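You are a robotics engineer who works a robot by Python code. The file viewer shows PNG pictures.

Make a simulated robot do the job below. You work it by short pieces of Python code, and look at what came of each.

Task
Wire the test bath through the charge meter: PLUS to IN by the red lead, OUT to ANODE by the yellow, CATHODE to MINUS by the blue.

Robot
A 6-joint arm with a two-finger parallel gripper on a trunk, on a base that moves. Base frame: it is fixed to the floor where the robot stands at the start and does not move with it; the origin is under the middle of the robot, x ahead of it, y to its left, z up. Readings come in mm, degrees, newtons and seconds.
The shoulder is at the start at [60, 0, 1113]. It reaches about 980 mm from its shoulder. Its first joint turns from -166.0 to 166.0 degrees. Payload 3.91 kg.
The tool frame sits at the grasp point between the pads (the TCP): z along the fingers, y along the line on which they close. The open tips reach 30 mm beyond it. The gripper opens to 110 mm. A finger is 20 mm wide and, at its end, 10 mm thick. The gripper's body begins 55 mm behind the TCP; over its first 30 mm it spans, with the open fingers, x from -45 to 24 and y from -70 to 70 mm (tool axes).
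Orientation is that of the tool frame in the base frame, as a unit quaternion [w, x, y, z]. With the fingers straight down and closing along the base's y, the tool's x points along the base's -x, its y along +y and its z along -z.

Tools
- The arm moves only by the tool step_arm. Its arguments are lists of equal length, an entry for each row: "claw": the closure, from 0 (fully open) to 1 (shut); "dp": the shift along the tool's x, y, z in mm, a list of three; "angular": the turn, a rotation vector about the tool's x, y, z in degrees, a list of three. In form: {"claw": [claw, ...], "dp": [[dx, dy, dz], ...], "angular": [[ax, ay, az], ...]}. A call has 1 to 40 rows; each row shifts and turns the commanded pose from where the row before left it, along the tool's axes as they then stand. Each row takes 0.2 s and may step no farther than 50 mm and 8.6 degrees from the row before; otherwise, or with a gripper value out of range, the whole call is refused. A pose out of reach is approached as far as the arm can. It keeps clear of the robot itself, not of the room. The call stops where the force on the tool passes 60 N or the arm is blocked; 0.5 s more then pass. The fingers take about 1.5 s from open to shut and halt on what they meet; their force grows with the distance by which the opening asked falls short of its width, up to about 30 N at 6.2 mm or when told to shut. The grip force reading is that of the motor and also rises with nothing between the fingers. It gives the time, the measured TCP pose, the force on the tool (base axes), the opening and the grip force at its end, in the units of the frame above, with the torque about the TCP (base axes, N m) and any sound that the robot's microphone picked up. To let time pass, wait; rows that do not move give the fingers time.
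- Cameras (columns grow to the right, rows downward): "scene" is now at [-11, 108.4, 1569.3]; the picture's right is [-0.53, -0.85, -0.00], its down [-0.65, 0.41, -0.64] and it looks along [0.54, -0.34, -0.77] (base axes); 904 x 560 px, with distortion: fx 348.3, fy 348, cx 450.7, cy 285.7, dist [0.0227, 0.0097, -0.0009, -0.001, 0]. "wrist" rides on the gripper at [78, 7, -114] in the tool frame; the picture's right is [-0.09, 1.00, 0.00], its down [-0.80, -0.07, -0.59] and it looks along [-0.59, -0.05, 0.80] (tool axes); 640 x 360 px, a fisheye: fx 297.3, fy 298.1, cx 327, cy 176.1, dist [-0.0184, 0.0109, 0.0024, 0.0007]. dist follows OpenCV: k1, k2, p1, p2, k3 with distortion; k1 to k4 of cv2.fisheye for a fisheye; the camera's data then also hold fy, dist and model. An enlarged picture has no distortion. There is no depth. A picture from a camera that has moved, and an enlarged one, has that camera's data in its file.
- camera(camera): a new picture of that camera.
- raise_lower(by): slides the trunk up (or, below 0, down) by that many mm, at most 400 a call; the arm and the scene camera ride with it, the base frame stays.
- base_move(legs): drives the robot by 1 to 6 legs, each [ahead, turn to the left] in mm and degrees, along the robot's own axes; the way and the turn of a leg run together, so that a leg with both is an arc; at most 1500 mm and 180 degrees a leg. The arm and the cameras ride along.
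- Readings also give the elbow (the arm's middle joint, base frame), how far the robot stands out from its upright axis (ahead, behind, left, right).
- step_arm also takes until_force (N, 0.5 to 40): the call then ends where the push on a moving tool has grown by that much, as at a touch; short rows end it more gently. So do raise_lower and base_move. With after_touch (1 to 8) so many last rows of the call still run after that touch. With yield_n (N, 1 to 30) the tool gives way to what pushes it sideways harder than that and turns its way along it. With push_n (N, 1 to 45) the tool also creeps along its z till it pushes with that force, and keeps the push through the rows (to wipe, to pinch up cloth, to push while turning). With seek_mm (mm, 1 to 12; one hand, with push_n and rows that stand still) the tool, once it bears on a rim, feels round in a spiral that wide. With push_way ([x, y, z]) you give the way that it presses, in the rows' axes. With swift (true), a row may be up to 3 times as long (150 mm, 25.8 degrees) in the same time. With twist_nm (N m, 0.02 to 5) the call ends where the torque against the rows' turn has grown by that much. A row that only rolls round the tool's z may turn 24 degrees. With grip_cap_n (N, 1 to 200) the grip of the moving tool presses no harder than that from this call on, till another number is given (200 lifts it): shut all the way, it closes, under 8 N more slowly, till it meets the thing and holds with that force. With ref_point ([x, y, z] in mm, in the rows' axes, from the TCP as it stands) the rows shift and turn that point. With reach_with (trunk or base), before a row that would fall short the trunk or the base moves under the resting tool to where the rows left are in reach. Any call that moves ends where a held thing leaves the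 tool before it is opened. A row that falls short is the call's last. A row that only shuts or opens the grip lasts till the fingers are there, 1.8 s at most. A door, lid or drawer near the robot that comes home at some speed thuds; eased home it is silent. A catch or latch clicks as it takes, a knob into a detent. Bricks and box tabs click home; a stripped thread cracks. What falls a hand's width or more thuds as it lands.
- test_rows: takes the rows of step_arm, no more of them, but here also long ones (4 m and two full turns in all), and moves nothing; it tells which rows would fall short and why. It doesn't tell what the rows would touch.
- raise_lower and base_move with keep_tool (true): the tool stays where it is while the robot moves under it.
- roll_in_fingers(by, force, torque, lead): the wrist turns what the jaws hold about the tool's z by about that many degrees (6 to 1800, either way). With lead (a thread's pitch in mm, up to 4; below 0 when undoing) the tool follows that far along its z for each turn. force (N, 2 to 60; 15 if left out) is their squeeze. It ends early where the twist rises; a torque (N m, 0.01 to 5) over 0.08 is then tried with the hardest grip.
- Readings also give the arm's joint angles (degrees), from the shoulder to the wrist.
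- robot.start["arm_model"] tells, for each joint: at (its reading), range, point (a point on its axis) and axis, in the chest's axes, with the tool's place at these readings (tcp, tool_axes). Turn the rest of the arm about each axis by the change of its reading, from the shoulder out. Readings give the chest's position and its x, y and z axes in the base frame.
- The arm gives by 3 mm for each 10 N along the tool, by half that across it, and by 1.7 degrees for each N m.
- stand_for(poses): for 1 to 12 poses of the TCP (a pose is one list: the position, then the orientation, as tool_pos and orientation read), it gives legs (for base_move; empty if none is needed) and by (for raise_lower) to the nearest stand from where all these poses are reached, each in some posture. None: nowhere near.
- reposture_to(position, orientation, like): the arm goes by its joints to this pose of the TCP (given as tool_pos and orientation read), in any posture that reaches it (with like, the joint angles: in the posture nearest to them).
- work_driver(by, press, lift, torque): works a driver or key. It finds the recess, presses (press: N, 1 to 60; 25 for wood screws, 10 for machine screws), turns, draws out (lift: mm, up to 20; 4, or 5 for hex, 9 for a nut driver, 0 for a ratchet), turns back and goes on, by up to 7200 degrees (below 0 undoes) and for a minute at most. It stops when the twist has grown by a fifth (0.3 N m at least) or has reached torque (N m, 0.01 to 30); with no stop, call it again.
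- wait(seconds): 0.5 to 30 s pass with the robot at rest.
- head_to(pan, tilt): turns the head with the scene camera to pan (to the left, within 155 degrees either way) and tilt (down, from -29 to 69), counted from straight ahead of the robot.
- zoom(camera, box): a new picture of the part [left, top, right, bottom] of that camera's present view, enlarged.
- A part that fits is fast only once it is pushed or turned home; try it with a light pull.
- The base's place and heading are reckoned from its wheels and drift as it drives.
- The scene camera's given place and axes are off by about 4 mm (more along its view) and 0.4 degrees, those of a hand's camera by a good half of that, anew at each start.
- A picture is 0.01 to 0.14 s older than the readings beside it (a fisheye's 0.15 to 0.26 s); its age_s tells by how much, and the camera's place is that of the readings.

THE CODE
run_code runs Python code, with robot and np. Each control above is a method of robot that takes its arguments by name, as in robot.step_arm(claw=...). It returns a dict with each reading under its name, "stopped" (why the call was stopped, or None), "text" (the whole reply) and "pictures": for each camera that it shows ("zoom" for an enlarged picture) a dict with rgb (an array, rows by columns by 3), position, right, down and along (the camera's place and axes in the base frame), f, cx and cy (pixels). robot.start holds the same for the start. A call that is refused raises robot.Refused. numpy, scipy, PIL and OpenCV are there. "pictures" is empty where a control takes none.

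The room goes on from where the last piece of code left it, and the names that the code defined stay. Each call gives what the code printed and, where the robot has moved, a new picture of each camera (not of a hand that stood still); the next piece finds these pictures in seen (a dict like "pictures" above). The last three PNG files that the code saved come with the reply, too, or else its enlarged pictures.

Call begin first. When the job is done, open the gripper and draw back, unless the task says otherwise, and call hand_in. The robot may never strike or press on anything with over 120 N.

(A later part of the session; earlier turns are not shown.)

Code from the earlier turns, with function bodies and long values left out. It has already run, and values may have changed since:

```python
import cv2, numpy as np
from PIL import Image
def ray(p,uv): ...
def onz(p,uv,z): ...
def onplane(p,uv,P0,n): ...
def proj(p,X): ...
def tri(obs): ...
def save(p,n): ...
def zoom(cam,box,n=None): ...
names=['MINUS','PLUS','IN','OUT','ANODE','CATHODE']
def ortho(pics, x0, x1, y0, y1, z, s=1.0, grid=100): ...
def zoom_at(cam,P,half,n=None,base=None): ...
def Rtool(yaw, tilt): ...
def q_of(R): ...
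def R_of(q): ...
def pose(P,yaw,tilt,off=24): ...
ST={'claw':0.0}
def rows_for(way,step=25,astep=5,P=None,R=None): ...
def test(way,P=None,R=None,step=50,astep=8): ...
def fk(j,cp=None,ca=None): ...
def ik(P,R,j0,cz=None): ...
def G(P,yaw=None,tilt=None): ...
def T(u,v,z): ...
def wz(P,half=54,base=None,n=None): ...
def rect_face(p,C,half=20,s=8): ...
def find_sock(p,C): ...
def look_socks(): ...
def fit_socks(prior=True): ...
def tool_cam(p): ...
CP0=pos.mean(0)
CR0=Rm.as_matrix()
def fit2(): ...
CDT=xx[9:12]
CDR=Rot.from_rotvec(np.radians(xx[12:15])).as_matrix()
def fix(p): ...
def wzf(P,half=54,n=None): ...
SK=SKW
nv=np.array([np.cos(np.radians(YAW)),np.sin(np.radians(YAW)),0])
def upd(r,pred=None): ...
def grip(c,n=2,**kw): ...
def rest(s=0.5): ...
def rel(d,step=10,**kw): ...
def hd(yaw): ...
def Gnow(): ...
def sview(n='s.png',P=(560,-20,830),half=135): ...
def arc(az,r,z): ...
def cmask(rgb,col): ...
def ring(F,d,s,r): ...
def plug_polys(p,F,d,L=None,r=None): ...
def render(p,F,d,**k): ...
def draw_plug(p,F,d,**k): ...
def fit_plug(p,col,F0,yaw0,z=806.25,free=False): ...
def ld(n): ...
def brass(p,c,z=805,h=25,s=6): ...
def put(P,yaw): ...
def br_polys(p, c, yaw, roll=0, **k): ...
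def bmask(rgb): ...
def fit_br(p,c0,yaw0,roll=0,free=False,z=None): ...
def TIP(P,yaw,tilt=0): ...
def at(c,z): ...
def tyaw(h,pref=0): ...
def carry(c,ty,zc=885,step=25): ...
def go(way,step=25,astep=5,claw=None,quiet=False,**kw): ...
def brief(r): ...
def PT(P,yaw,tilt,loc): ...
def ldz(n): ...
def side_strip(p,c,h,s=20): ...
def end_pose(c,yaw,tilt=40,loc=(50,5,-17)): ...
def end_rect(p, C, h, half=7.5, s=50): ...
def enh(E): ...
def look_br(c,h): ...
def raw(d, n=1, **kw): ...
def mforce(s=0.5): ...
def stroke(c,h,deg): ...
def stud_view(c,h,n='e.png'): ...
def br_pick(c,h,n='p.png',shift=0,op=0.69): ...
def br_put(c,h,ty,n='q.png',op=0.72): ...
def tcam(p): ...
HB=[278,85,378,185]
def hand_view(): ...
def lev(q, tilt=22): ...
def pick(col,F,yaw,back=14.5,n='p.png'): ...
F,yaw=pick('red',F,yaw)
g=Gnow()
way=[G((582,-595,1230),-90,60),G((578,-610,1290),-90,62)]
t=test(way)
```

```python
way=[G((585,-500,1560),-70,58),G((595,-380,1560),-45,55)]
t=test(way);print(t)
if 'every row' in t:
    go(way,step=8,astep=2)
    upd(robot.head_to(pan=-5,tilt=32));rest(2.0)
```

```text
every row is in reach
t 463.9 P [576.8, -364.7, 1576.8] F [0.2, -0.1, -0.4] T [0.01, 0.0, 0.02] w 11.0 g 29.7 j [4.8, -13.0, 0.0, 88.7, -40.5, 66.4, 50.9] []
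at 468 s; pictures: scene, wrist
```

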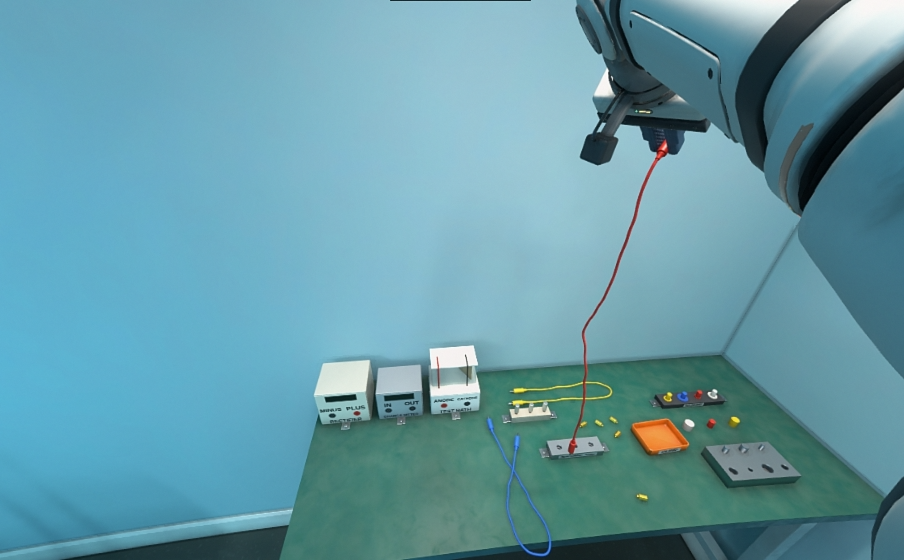

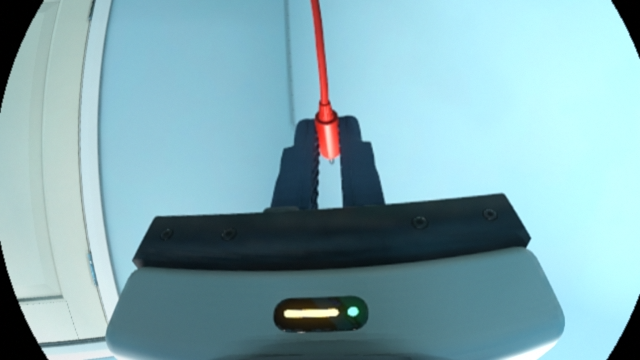

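```python
def chk(way,cz=None):
    j=ST['r']['joint angles']
    for P,R in way:
        j,e=ik(np.array(P),R,j,cz);print(j.round(0),round(e,1))
way=[G((610,-200,1560),-15,52),G(T(170,90,1560),7,50),G(T(168,70,1500),7,50)]
lay=[G(T(168,70,1470),7,50),G(T(168,125,1420),7,48),G(T(165,195,1340),7,45)]
lay2=[G(T(150,260,1250),7,42),G(T(110,270,1170),7,40),G(T(75,220,1090),7,36),G(T(62,150,1000),7,30),G(T(64,80,900),7,24),G(T(66,50,845),7,22)]
chk(way+lay);print();chk(lay[-1:]+lay2,915)
t=test(way);print(t)
if 'every row' in t:
    go(way,step=8,astep=2)
    upd(robot.head_to(pan=10,tilt=42));rest(2.0);sview('s1.png',(640,40,850),110)
```

```text
[-14. -14.   0.  88. -31.  64.  39.] 0.0
[-35.   6.   0.  67. -28.  66.  36.] 0.0
[-34.   5.   0.  77. -30.  57.  41.] 0.0
[-34.   4.   0.  83. -32.  53.  44.] 0.0
[-38.  -2.   0.  97. -36.  50.  52.] 0.0
[-44.  -8.   0. 113. -42.  47.  66.] 0.0

[-44.  -1.   0.  66. -30.  80.  39.] 0.0
[-53. -10.   0.  89. -33.  75.  54.] 0.0
[-57.  -8.   0.  99. -35.  69.  64.] 0.0
[-53.   1.   0. 100. -33.  59.  65.] 0.0
[-45.  13.   0.  97. -27.  51.  59.] 0.0
[-39.  27.   0.  92. -21.  44.  51.] 0.0
[-36.  34.   0.  89. -19.  41.  49.] 0.0
every row is in reach
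t 482.5 P [652.0, 48.1, 1514.4] F [-0.6, -0.3, -0.2] T [0.0, 0.03, 0.01] w 11.0 g 29.9 j [-34.0, 5.7, 0.0, 76.9, -30.7, 56.9, 40.6] []
at 487 s; pictures: scene, wrist, s1.png
```

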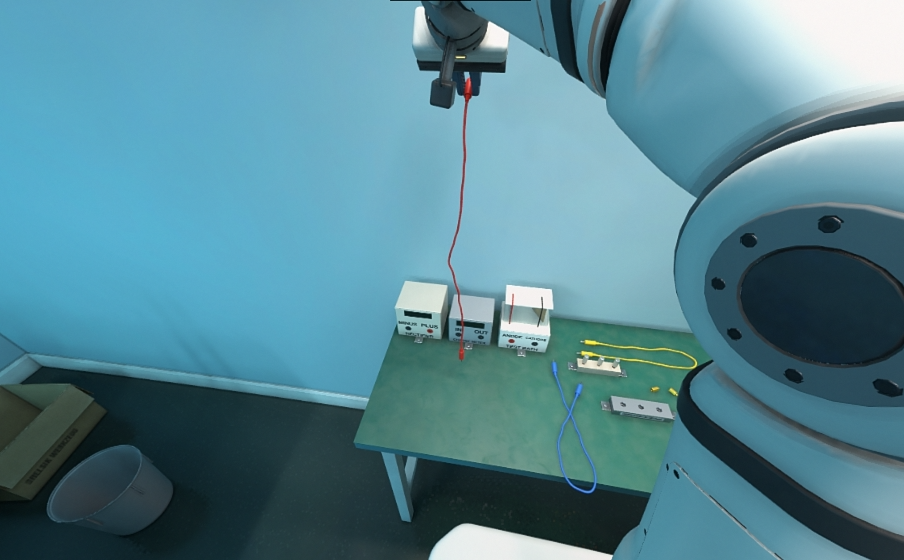

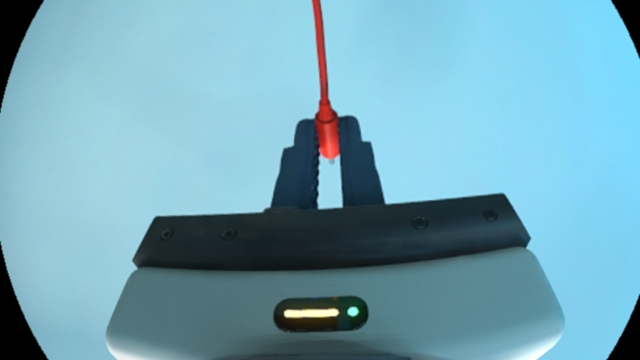

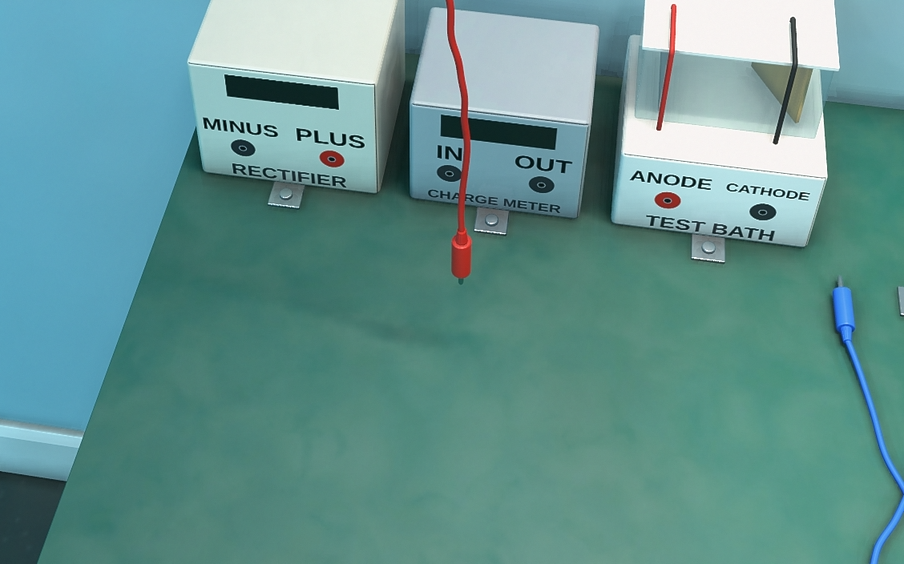

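```python
lay=[G(T(168,55,1485),7,50),G(T(168,85,1462),7,50),G(T(168,135,1420),7,48),G(T(165,195,1340),7,45)]
t=test(lay);print(t)
if 'every row' in t:
    go(lay,step=6,astep=2)
    upd(robot.raise_lower(by=-255,keep_tool=True));print(Gnow())
    upd(robot.head_to(pan=10,tilt=42));sview('s1.png',(600,40,830),130)
```

```text
every row is in reach
t 495.5 P [530.7, 35.6, 1361.6] F [0.1, -0.5, -0.6] T [0.04, 0.0, 0.0] w 11.0 g 30.2 j [-44.1, -7.3, 0.0, 112.9, -41.6, 47.1, 65.3] []
[ 549.94   37.99 1339.33]
at 502 s; pictures: scene, wrist, s1.png
```

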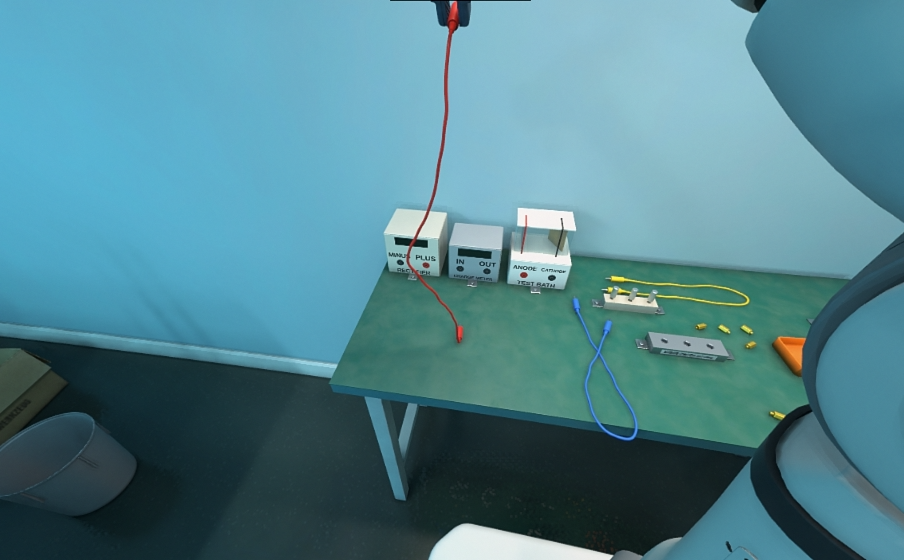

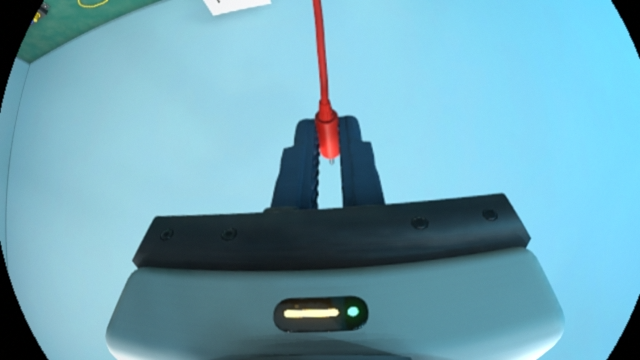

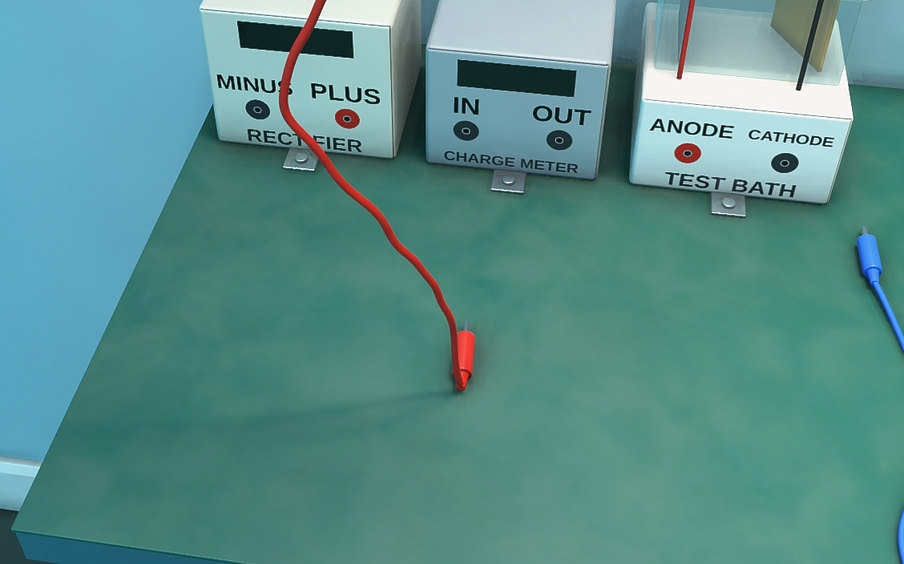

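```python
lay2=[G(T(150,255,1270),7,42),G(T(115,280,1190),7,40),G(T(80,245,1110),7,37)]
t=test(lay2);print(t)
if 'every row' in t:
    go(lay2,step=8,astep=2)
    sview('s1.png',(560,60,830),150)
```

```text
every row is in reach
t 509.5 P [471.9, 114.6, 1135.1] F [0.6, -0.1, -0.9] T [-0.01, -0.02, 0.0] w 11.0 g 30.3 j [-55.5, -1.3, 0.0, 99.9, -33.5, 62.6, 66.2] []
at 512 s; pictures: scene, wrist, s1.png
```

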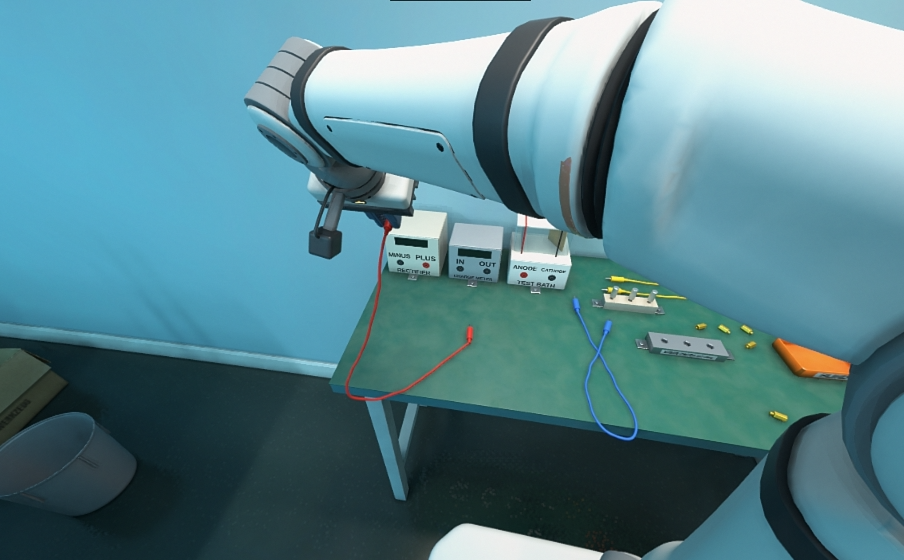

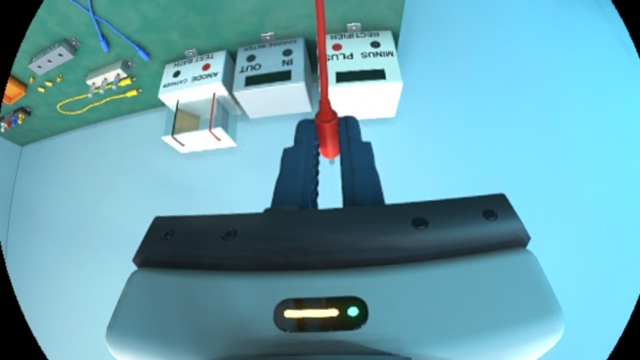

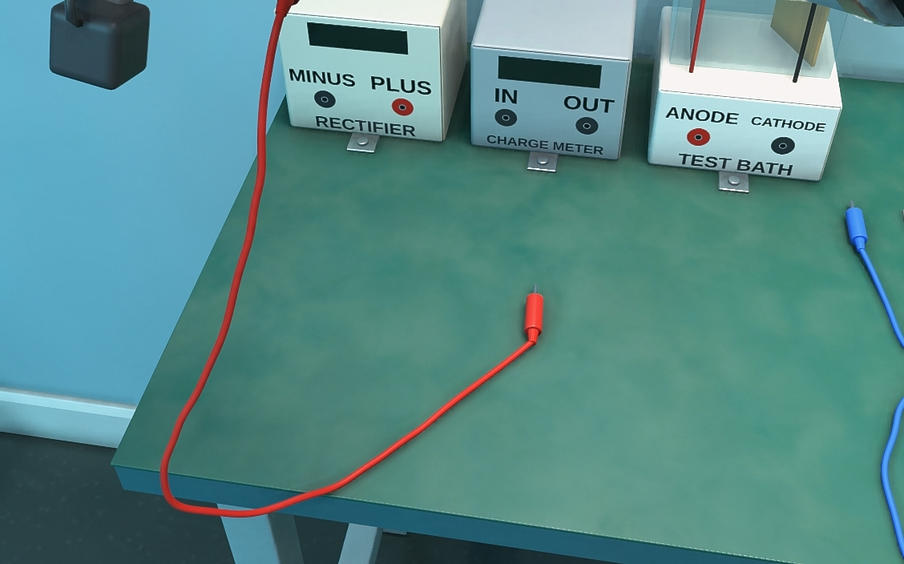

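```python
lay3=[G(T(72,150,1060),7.5,33),G(T(66,85,970),7.5,27),G(T(66,60,880),7.6,22),G(T(66.3,50,836),7.7,22)]
t=test(lay3);print(t)
if 'every row' in t:
    go(lay3,step=8,astep=2)
    sview('s1.png',(560,60,830),150)
    q=hand_view();Image.fromarray(np.hstack([ST['hv0']['rgb'],q['rgb']])).save('p.png')
```

```text
every row is in reach
t 522.1 P [669.1, 151.7, 861.7] F [0.4, 0.8, 0.1] T [0.04, 0.0, 0.0] w 11.0 g 30.4 j [-36.0, 34.4, 0.0, 89.0, -19.5, 40.2, 47.7] []
at 523 s; pictures: scene, wrist, s1.png, p.png
```

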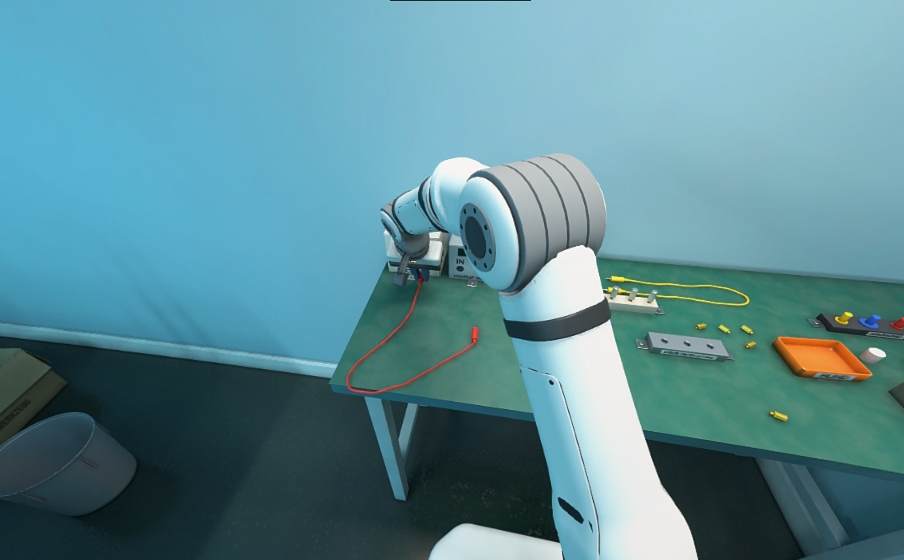

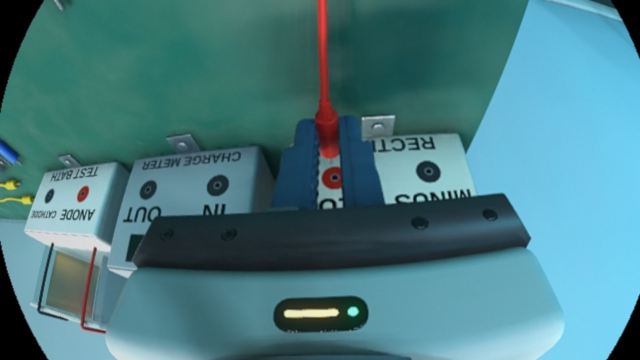

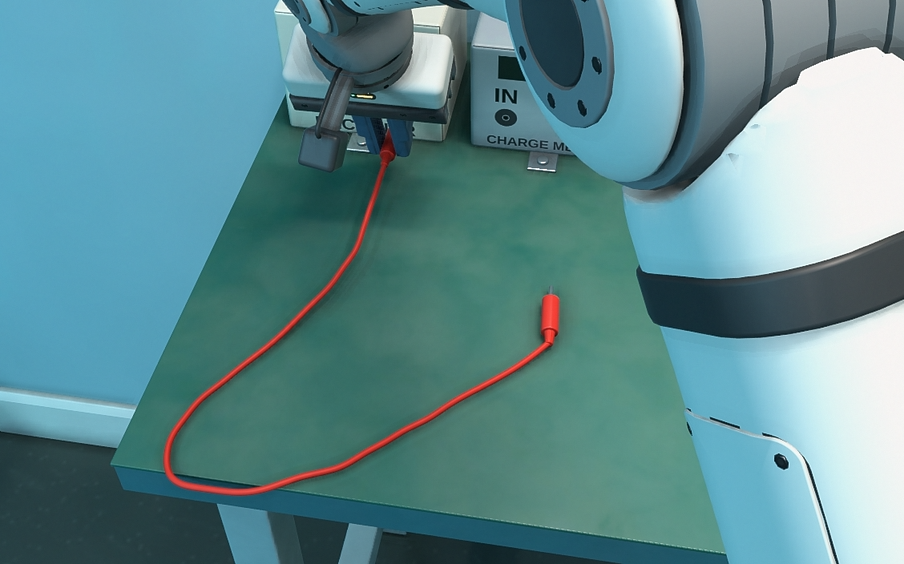

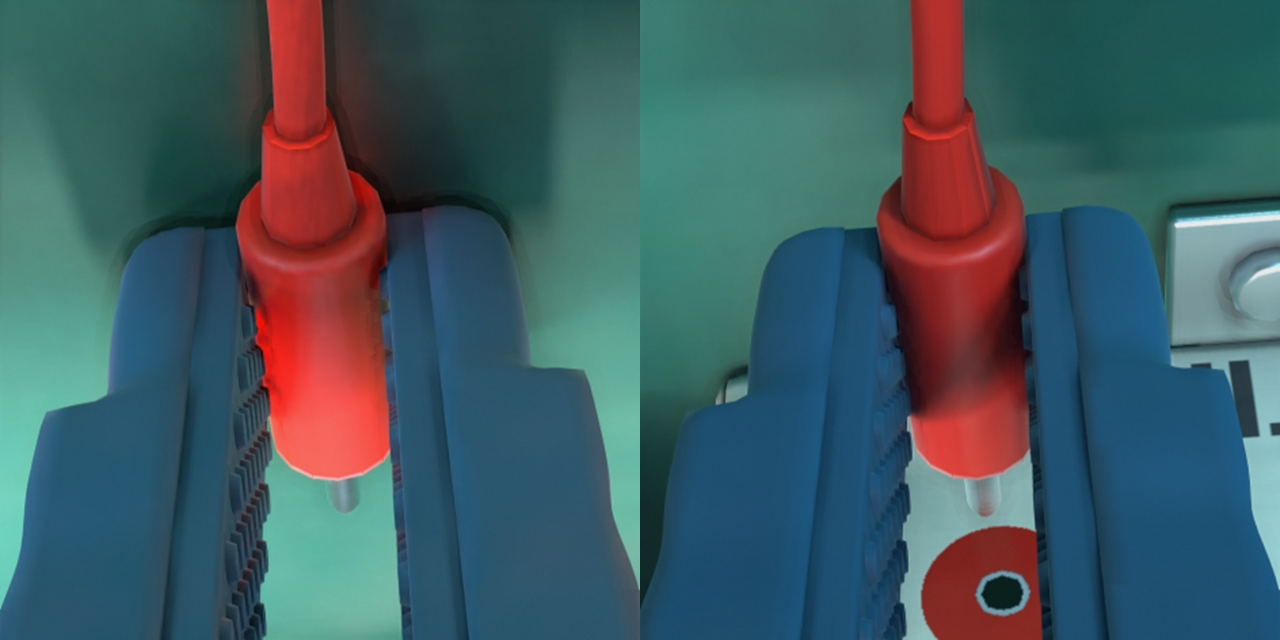

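```python
HB=[278,95,378,195]
def hole_px(q,guess):
    # centre of the dark hole near guess
    g=q['rgb'].astype(float).max(2);x,y=int(guess[0]),int(guess[1]);w=45
    x0,y0=max(x-w,0),max(y-w,0);sub=g[y0:y+w,x0:x+w];ring_=q['rgb'][y0:y+w,x0:x+w,1].astype(float)
    best=None
    yy,xx=np.mgrid[-30:31,-30:31];rr=np.hypot(xx/1.0,yy/0.83)
    t=np.zeros(rr.shape,np.float32);t[rr<17]=-1/(rr<17).sum();m=(rr>20)&(rr<25);t[m]=1/m.sum()
    res=cv2.filter2D(q['rgb'][...,1].astype(np.float32),-1,t)[y0:y+w,x0:x+w]
    iy,ix=np.unravel_index(res.argmax(),res.shape);return np.array([x0+ix,y0+iy],float)
def mark(q,pts,n):
    im=q['rgb'].copy()
    for u,c in pts: cv2.drawMarker(im,(int(round(u[0])),int(round(u[1]))),c,cv2.MARKER_CROSS,11,1)
    Image.fromarray(im).save(n);return im
q0=lev(ST['hv0']);ZAX=-26.4
print('at grasp: tip centre',onz(q0,(344,496),ZAX),'boot end',onz(q0,(298,124),ZAX))
ql=lev(q)
TIPC=onz(ql,(344,498),ZAX+0.5);print('now',TIPC,onz(ql,(299,114),ZAX-0.7))
def sock_rel(name,q):
    # socket in the level hand frame, with depth from the pose reading
    Rl=ST['R']@Rtool(0,22).T;S=Rl.T@(SK[name]-ST['P']);ql=lev(q)
    u=hole_px(q,proj(ql,[S])[0]);X=onplane(ql,u,S,[1,0,0]);return S,X,u
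q=hand_view();S,X,u=sock_rel('PLUS',q);print(S,X,u)
mark(q,[(u,(0,255,0)),(proj(lev(q),[TIPC])[0],(255,255,0)),(proj(lev(q),[S])[0],(255,0,255))],'h.png');
```

```text
at grasp: tip centre [ 36.62  -0.14 -26.4 ] boot end [-14.52  -0.26 -26.4 ]
now [ 36.24  -0.14 -25.9 ] [-14.86  -0.13 -27.1 ]
[ 61.71   0.26 -27.6 ] [ 61.71   0.43 -30.05] [363. 529.]
at 523 s; pictures: h.png
```

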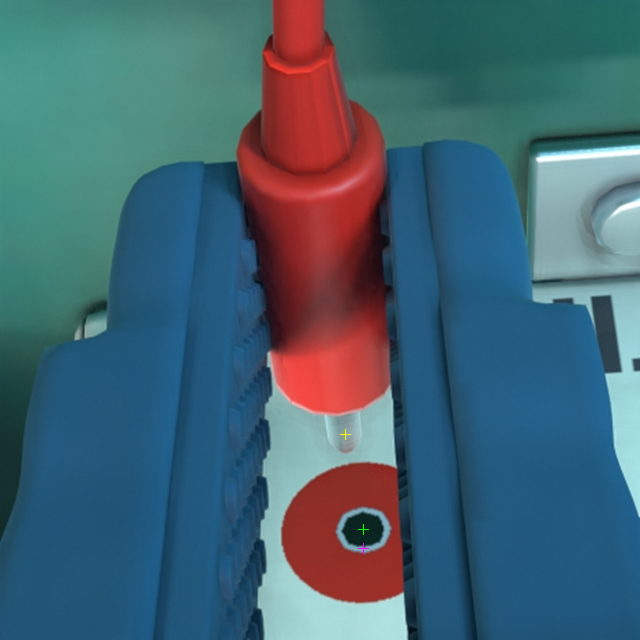

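```python
def lmove(d,n=None,**kw):
    Rl=ST['R']@Rtool(0,22).T;d=np.array(d,float)
    return raw(Rl@d,n or max(1,int(np.ceil(np.linalg.norm(d)/4))),**kw)
def meas(name,n='h.png'):
    f=mforce();q=hand_view();S,X,u=sock_rel(name,q)
    print('pred',S-TIPC,'seen',X-TIPC,'px',u-proj(lev(q),[TIPC])[0],'F',f)
    im=mark(q,[(u,(0,255,0)),(proj(lev(q),[TIPC])[0],(255,255,0))],n);return X-TIPC,im
lmove([8,0.5,-3.3]);e,i1=meas('PLUS')
lmove([7,e[1],e[2]*0.6]);e,i2=meas('PLUS')
Image.fromarray(np.hstack([i1,i2])).save('h.png')
```

```text
pred [15.36 -0.72  1.52] seen [15.36 -0.69  0.55] px [ 3.4  84.95] F [-0.27  0.14 -0.56]
pred [8.68 0.99 1.61] seen [8.68 0.38 0.32] px [ 9.4  48.95] F [ 0.    0.01 -0.55]
at 525 s; pictures: scene, wrist, h.png
```

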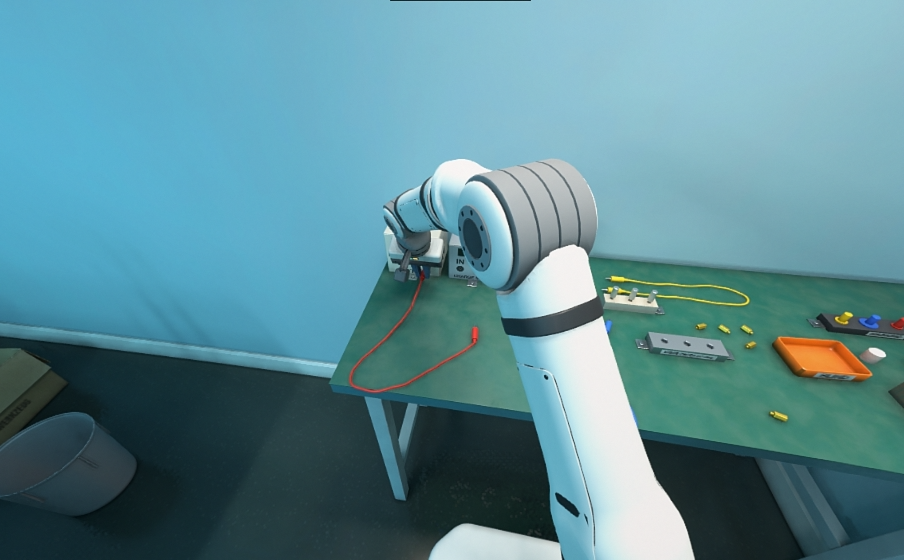

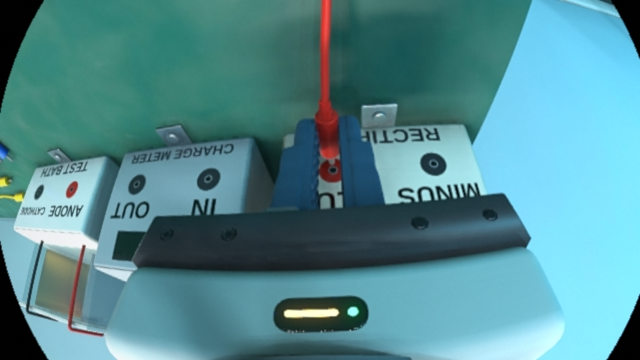

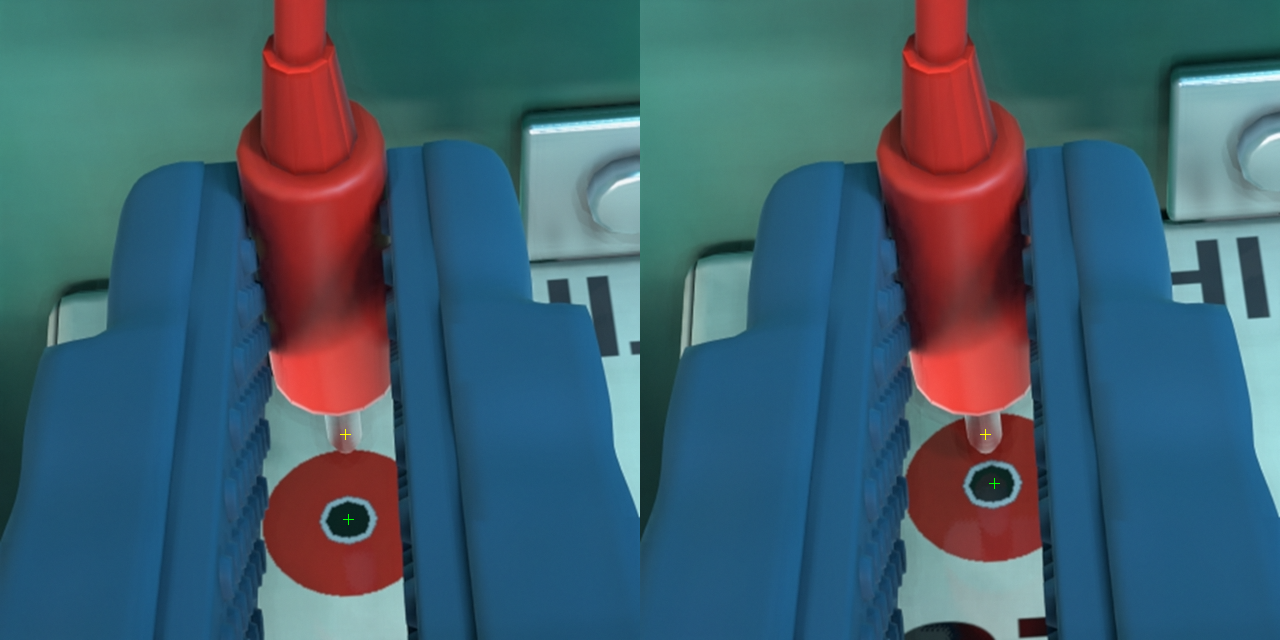

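```python
lmove([4.5,0.3,0.3],3);e,i1=meas('PLUS')
def depth(name):
    Rl=ST['R']@Rtool(0,22).T;return Rl.T@(SK[name]-ST['P'])-TIPC
r=lmove([9,0,0],12,until_force=4);brief(r);print(depth('PLUS'),mforce())
q=hand_view();Image.fromarray(np.hstack([i1,q['rgb']])).save('h.png')
```

```text
pred [5.35 0.94 0.96] seen [5.35 0.69 0.28] px [10.4  30.95] F [-0.74  0.29  0.34]
t 528.1 P [690.5, 154.6, 859.7] F [-0.7, 0.8, 0.6] T [0.0, -0.04, -0.01] w 11.0 g 29.9 j [-35.0, 36.6, 0.0, 85.4, -18.6, 41.1, 45.9] ["stopped in row 4: the force on the tool changed by as much as was asked; the commanded pose now lies on the row's line, as far along as the tool got"]
[4.07 0.75 0.52] [-0.56 -0.11  0.98]
at 529 s; pictures: scene, wrist, h.png
```

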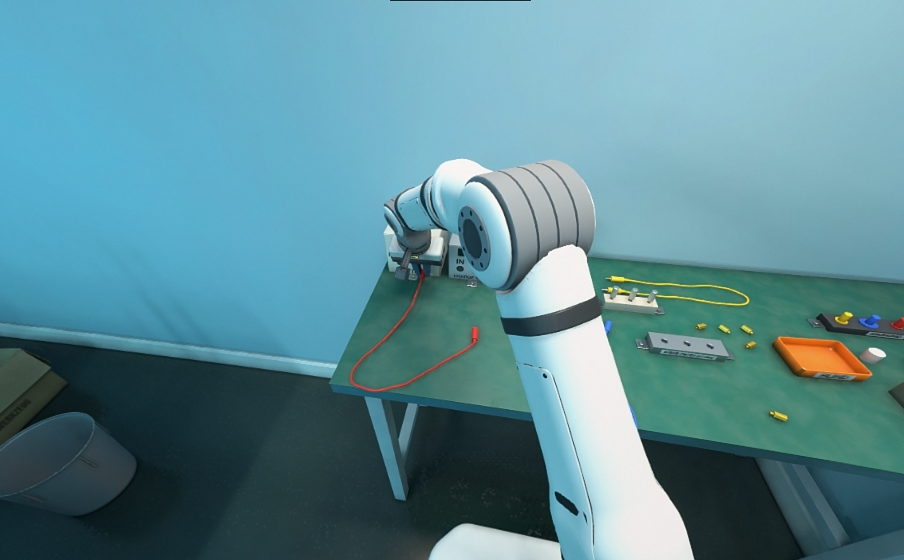

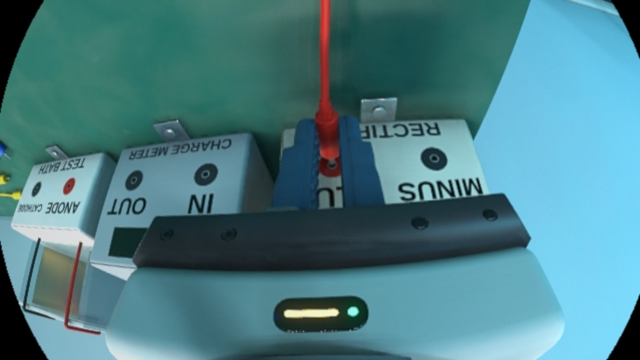

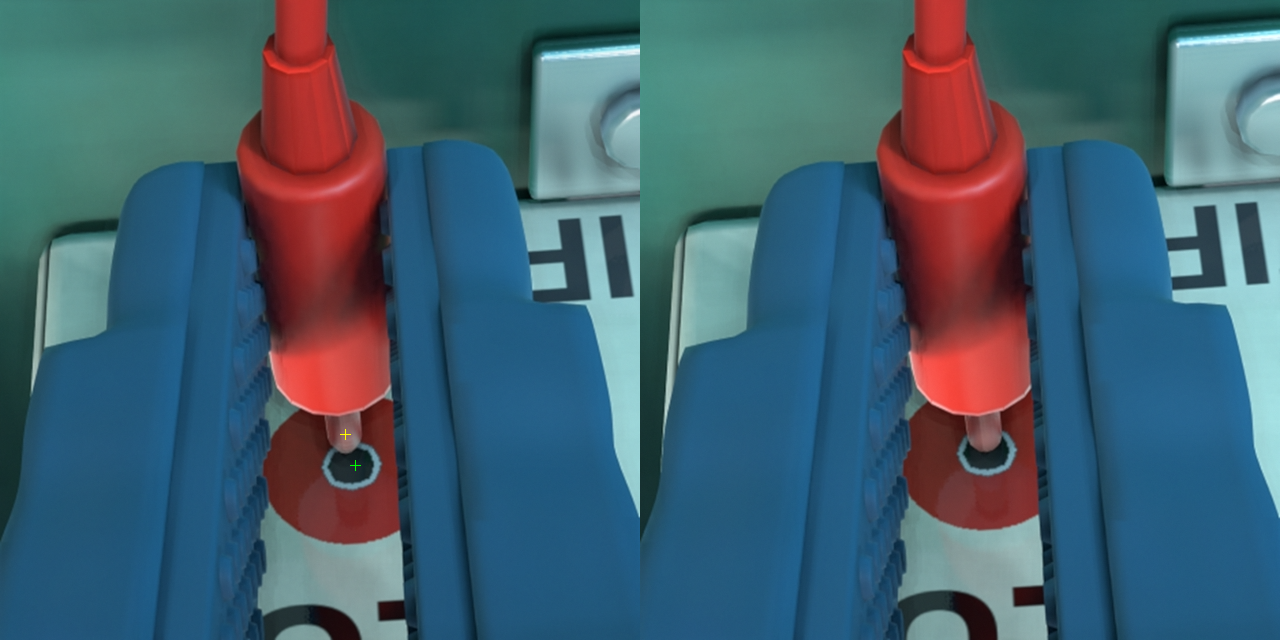

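```python
lmove([-0.5,0.1,1.1],2);print(mforce())
i1=hand_view()['rgb']
r=lmove([8,0,0],10,until_force=6);brief(r);print(depth('PLUS'),mforce())
q=hand_view();Image.fromarray(np.hstack([i1,q['rgb']])).save('h.png')
```

```text
[ 0.18 -0.13  0.71]
t 532.3 P [696.0, 156.8, 862.0] F [-4.0, -0.6, 2.9] T [-0.03, 0.0, -0.01] w 11.0 g 30.3 j [-34.7, 37.4, 0.0, 83.9, -18.2, 41.9, 45.2] []
[-2.95 -0.28 -1.64] [-2.9  -1.06  2.96]
at 533 s; pictures: scene, wrist, h.png
```

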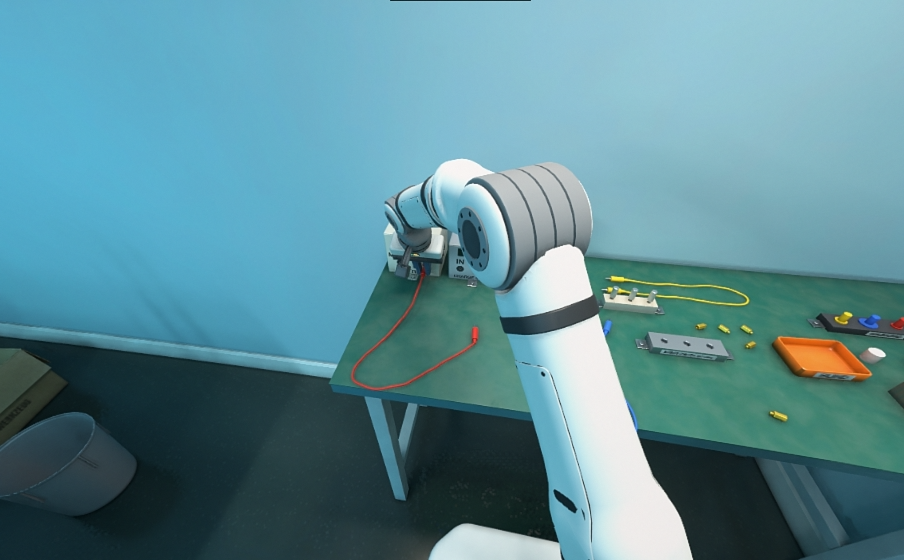

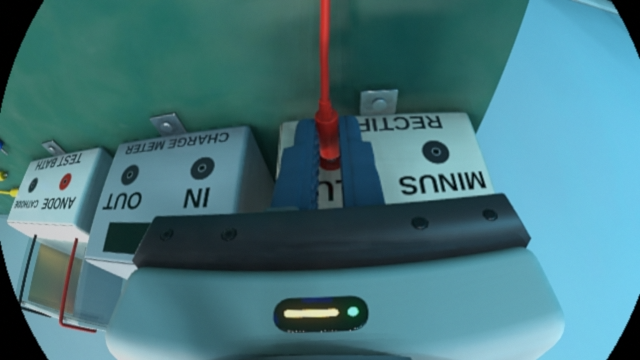

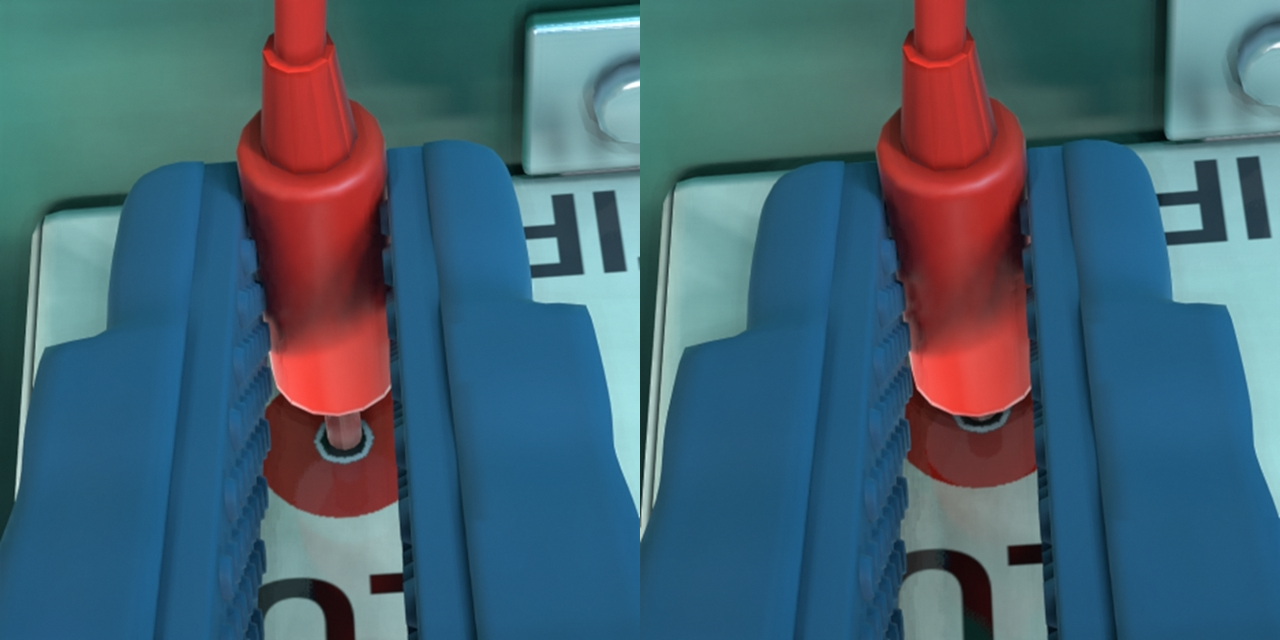

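```python
def lforce():
    f=mforce();Rl=ST['R']@Rtool(0,22).T;return Rl.T@f
def seat(name,fmax=16,n=10,step=1.5):
    for i in range(n):
        f=lforce();print('depth',depth(name),'F',f,[l for l in ST['r']['text'].split('\n') if 'sound' in l or 'click' in l])
        if -f[0]>fmax: break
        r=lmove([step,np.clip(f[1]*0.1,-.5,.5),np.clip(f[2]*0.12,-.6,.6)],2)
        ex=[l for l in r['text'].split('\n') if 'sound' in l or 'click' in l or 'stopped' in l]
        if ex: print(ex)
        if r['stopped']: break
seat('PLUS')
q=hand_view();save(q,'h.png')
```

```text
depth [-1.98 -0.57 -1.68] F [-3.12 -0.04  3.21] []
depth [-2.12 -0.66 -1.45] F [-5.68 -0.6   1.34] []
depth [-2.42 -0.65 -1.27] F [-7.52  1.19  3.07] []
depth [-4.57 -0.67 -2.27] F [-9.96  0.31  0.82] []
depth [-4.33 -0.32 -1.24] F [-12.36  -0.05   1.46] []
depth [-6.48  0.51 -1.51] F [-10.08   0.45   1.1 ] []
depth [-8.4  -0.6  -1.47] F [-9.33  0.9  -0.32] []
depth [-9.08 -0.79 -1.4 ] F [-13.27  -1.63  -0.63] []
depth [-9.18  0.51 -1.76] F [-15.18   0.54  -1.03] []
depth [-9.28  0.72 -1.92] F [-20.45  -0.44  -0.38] []
at 543 s; pictures: scene, wrist, h.png
```

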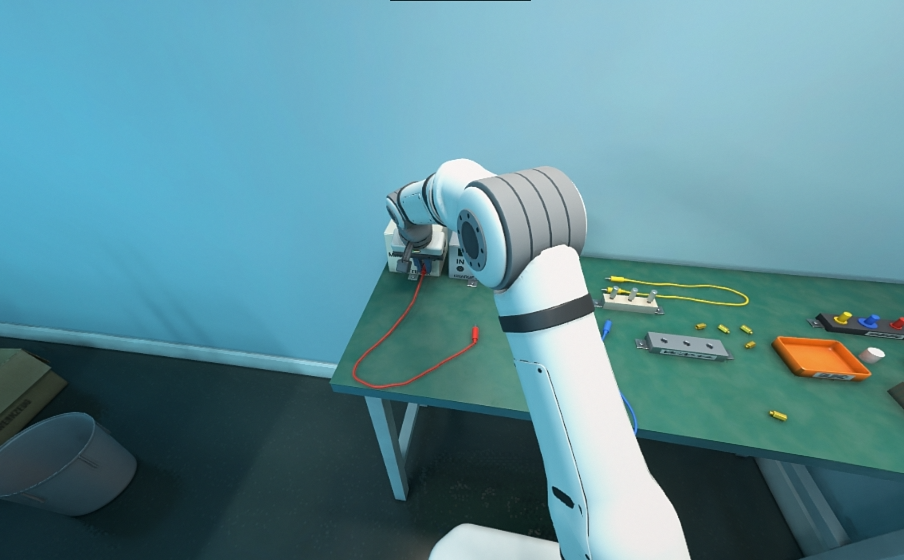

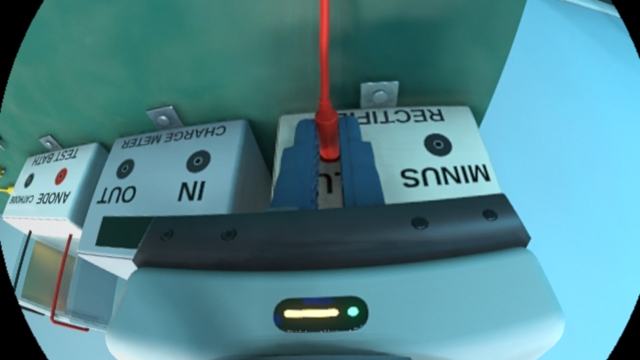

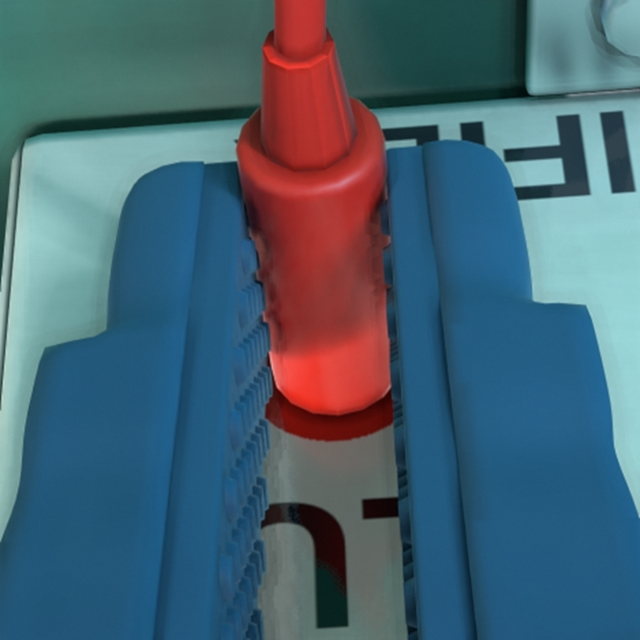

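```python
def release(name,n='h.png'):
    for i in range(10):
        f=lforce()
        if f[0]>2.0: break
        lmove([-np.clip((3-f[0])*0.18,0.5,2.0),np.clip(f[1]*0.1,-.5,.5),np.clip(f[2]*0.12,-.6,.6)],2)
    print('pull',f,depth(name));i1=hand_view()['rgb']
    lmove([0.7,0,0],1);print(lforce())
    grip(0.84,n=2);grip(0.74,n=1)
    R=ST['R'];raw(-R[:,2]*12,3);raw(-R[:,2]*20+np.array([0,0,10]),4);rest()
    z=wzf(SK[name]-nv*15,50)
    Image.fromarray(np.hstack([i1,z['rgb']])).save(n)
release('PLUS')
```

```text
pull [2.46 0.38 1.01] [-8.71  0.87 -2.35]
[0.23 0.04 1.51]
t 551.7 P [703.5, 156.4, 862.2] F [-0.1, -0.1, 0.6] T [-0.02, 0.01, -0.03] w 17.6 g 0.1 j [-34.3, 38.0, 0.0, 82.6, -17.9, 42.2, 44.6] ['mean force: [-0.15, -0.19, -0.24]']
t 552.3 P [703.7, 156.5, 862.9] F [-0.5, 0.2, 0.1] T [0.02, 0.02, 0.01] w 28.6 g 0.2 j [-34.3, 38.0, 0.0, 82.6, -17.9, 42.3, 44.5] ['mean force: [0.08, 0.35, 0.12]']
at 555 s; pictures: scene, wrist, h.png
```

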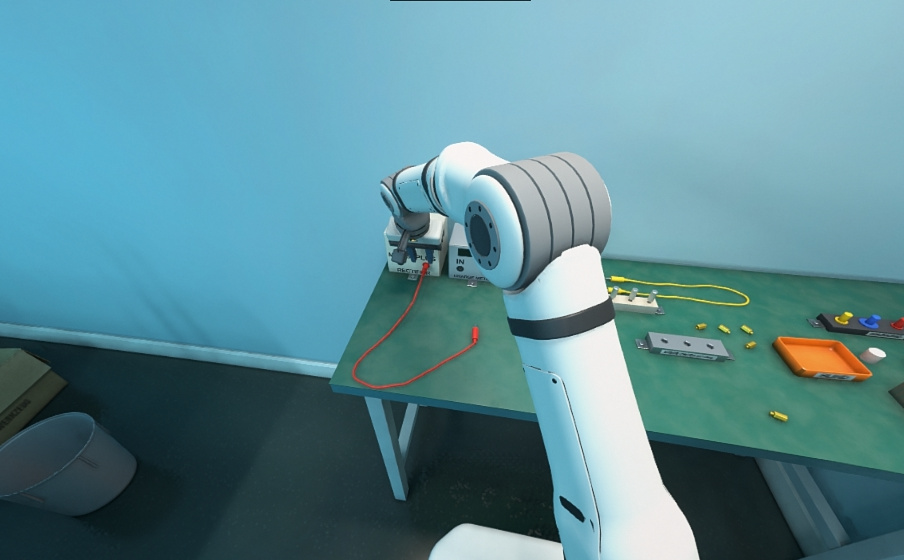

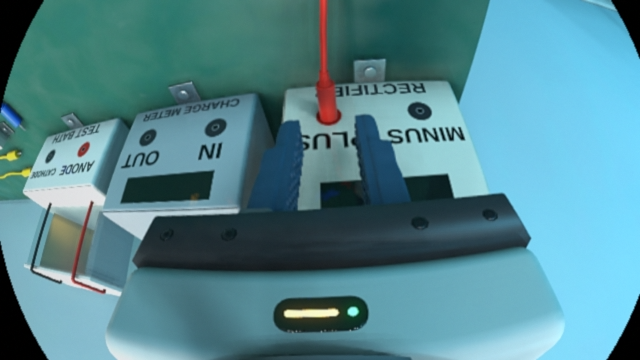

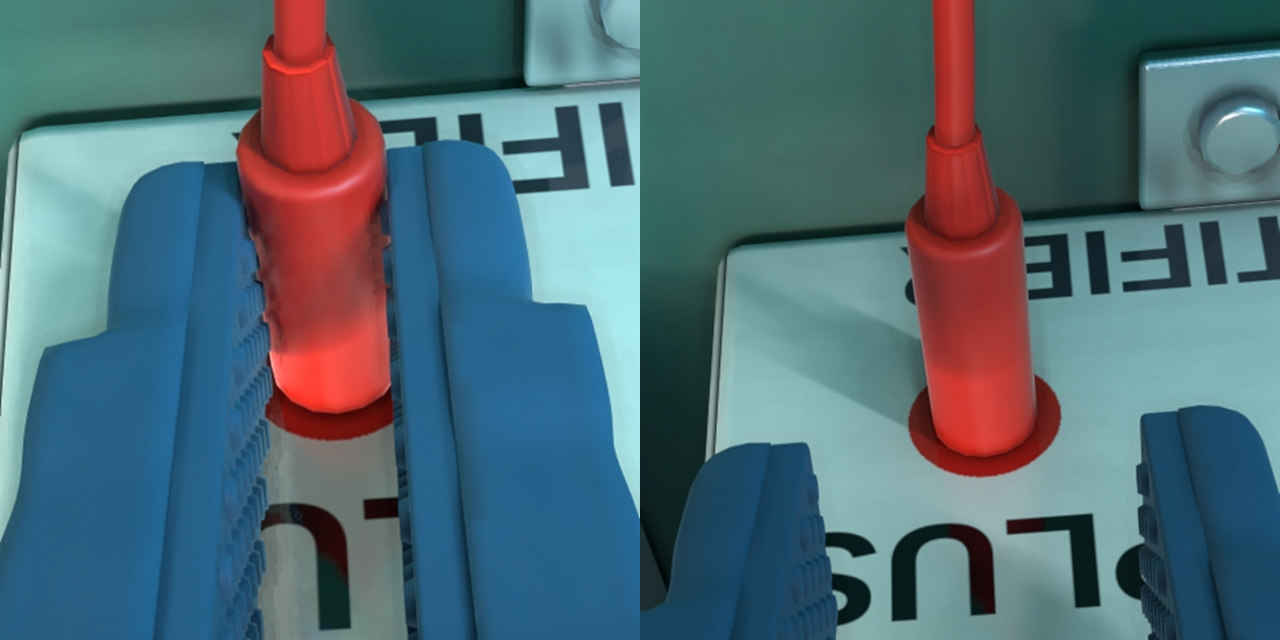

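```python
p=onz(seen['scene'],(475,329),806);print(p)
way=[G(T(110,110,900),7.5),G(at(p-hd(15)*14,860),15)]
print(test(way));go(way,step=20,claw=0.69);rest()
z=wzf(p-hd(15)*14,70)
F,yaw,im=fit_plug(z,'red',p,15,z=806.0);Image.fromarray(im).save('z1.png')
```

```text
[585.96  -6.05 806.  ]
every row is in reach
t 558.0 P [562.8, -13.5, 886.1] F [0.6, -0.3, -0.2] T [0.0, 0.04, 0.01] w 33.7 g 0.1 j [-27.6, 8.9, 0.0, 124.9, -15.8, 26.1, 32.6] []
plug [587.22  -0.45  11.92]
at 559 s; pictures: scene, wrist, z1.png
```

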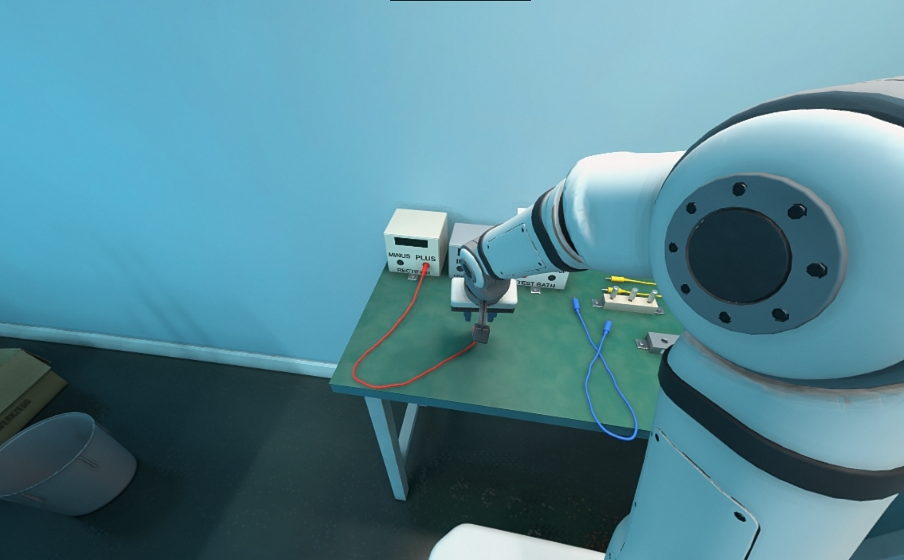

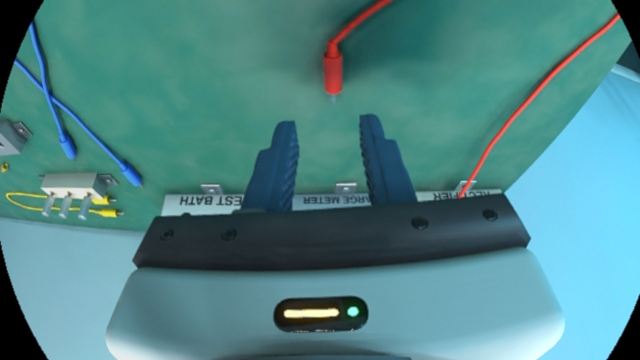

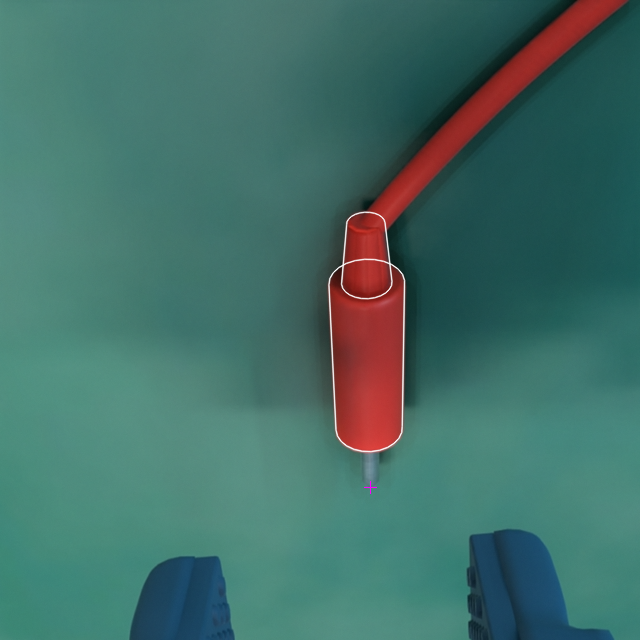

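```python
for n in names: SK[n]=SK[n]-2.0*nv+np.array([0,0,1.2])
F,yaw=pick('red',F,yaw)
g=Gnow()
way=[G(g+[0,0,25],yaw),G(T(190,120,850),7.7),G(T(152.4,60,840),7.7),G(T(152.4,46,835.5),7.7)]
t=test(way);print(t)
if 'every row' in t:
    go(way,step=8,astep=2);rest()
    q=hand_view();Image.fromarray(np.hstack([ST['hv0']['rgb'],q['rgb']])).save('p2.png')
```

```text
plug [586.03  -1.67  11.84]
touch [572.03  -5.88 805.27]
[-0.09  0.26  0.15]
t 565.0 P [560.1, -7.4, 831.7] F [0.0, 0.0, -0.7] T [-0.01, 0.0, 0.03] w 11.2 g 30.4 j [-29.2, 15.1, 0.0, 127.3, -27.6, 19.5, 48.8] ['mean force: [0.25, -0.15, 0.13]']
[ 0.08 -0.07 -0.04]
every row is in reach
t 570.7 P [683.3, 67.8, 862.0] F [0.6, 0.2, -0.1] T [-0.01, 0.05, -0.02] w 11.1 g 30.0 j [-28.6, 29.0, 0.0, 98.6, -18.0, 34.0, 40.6] []
at 571 s; pictures: scene, wrist, p.png, p2.png
```

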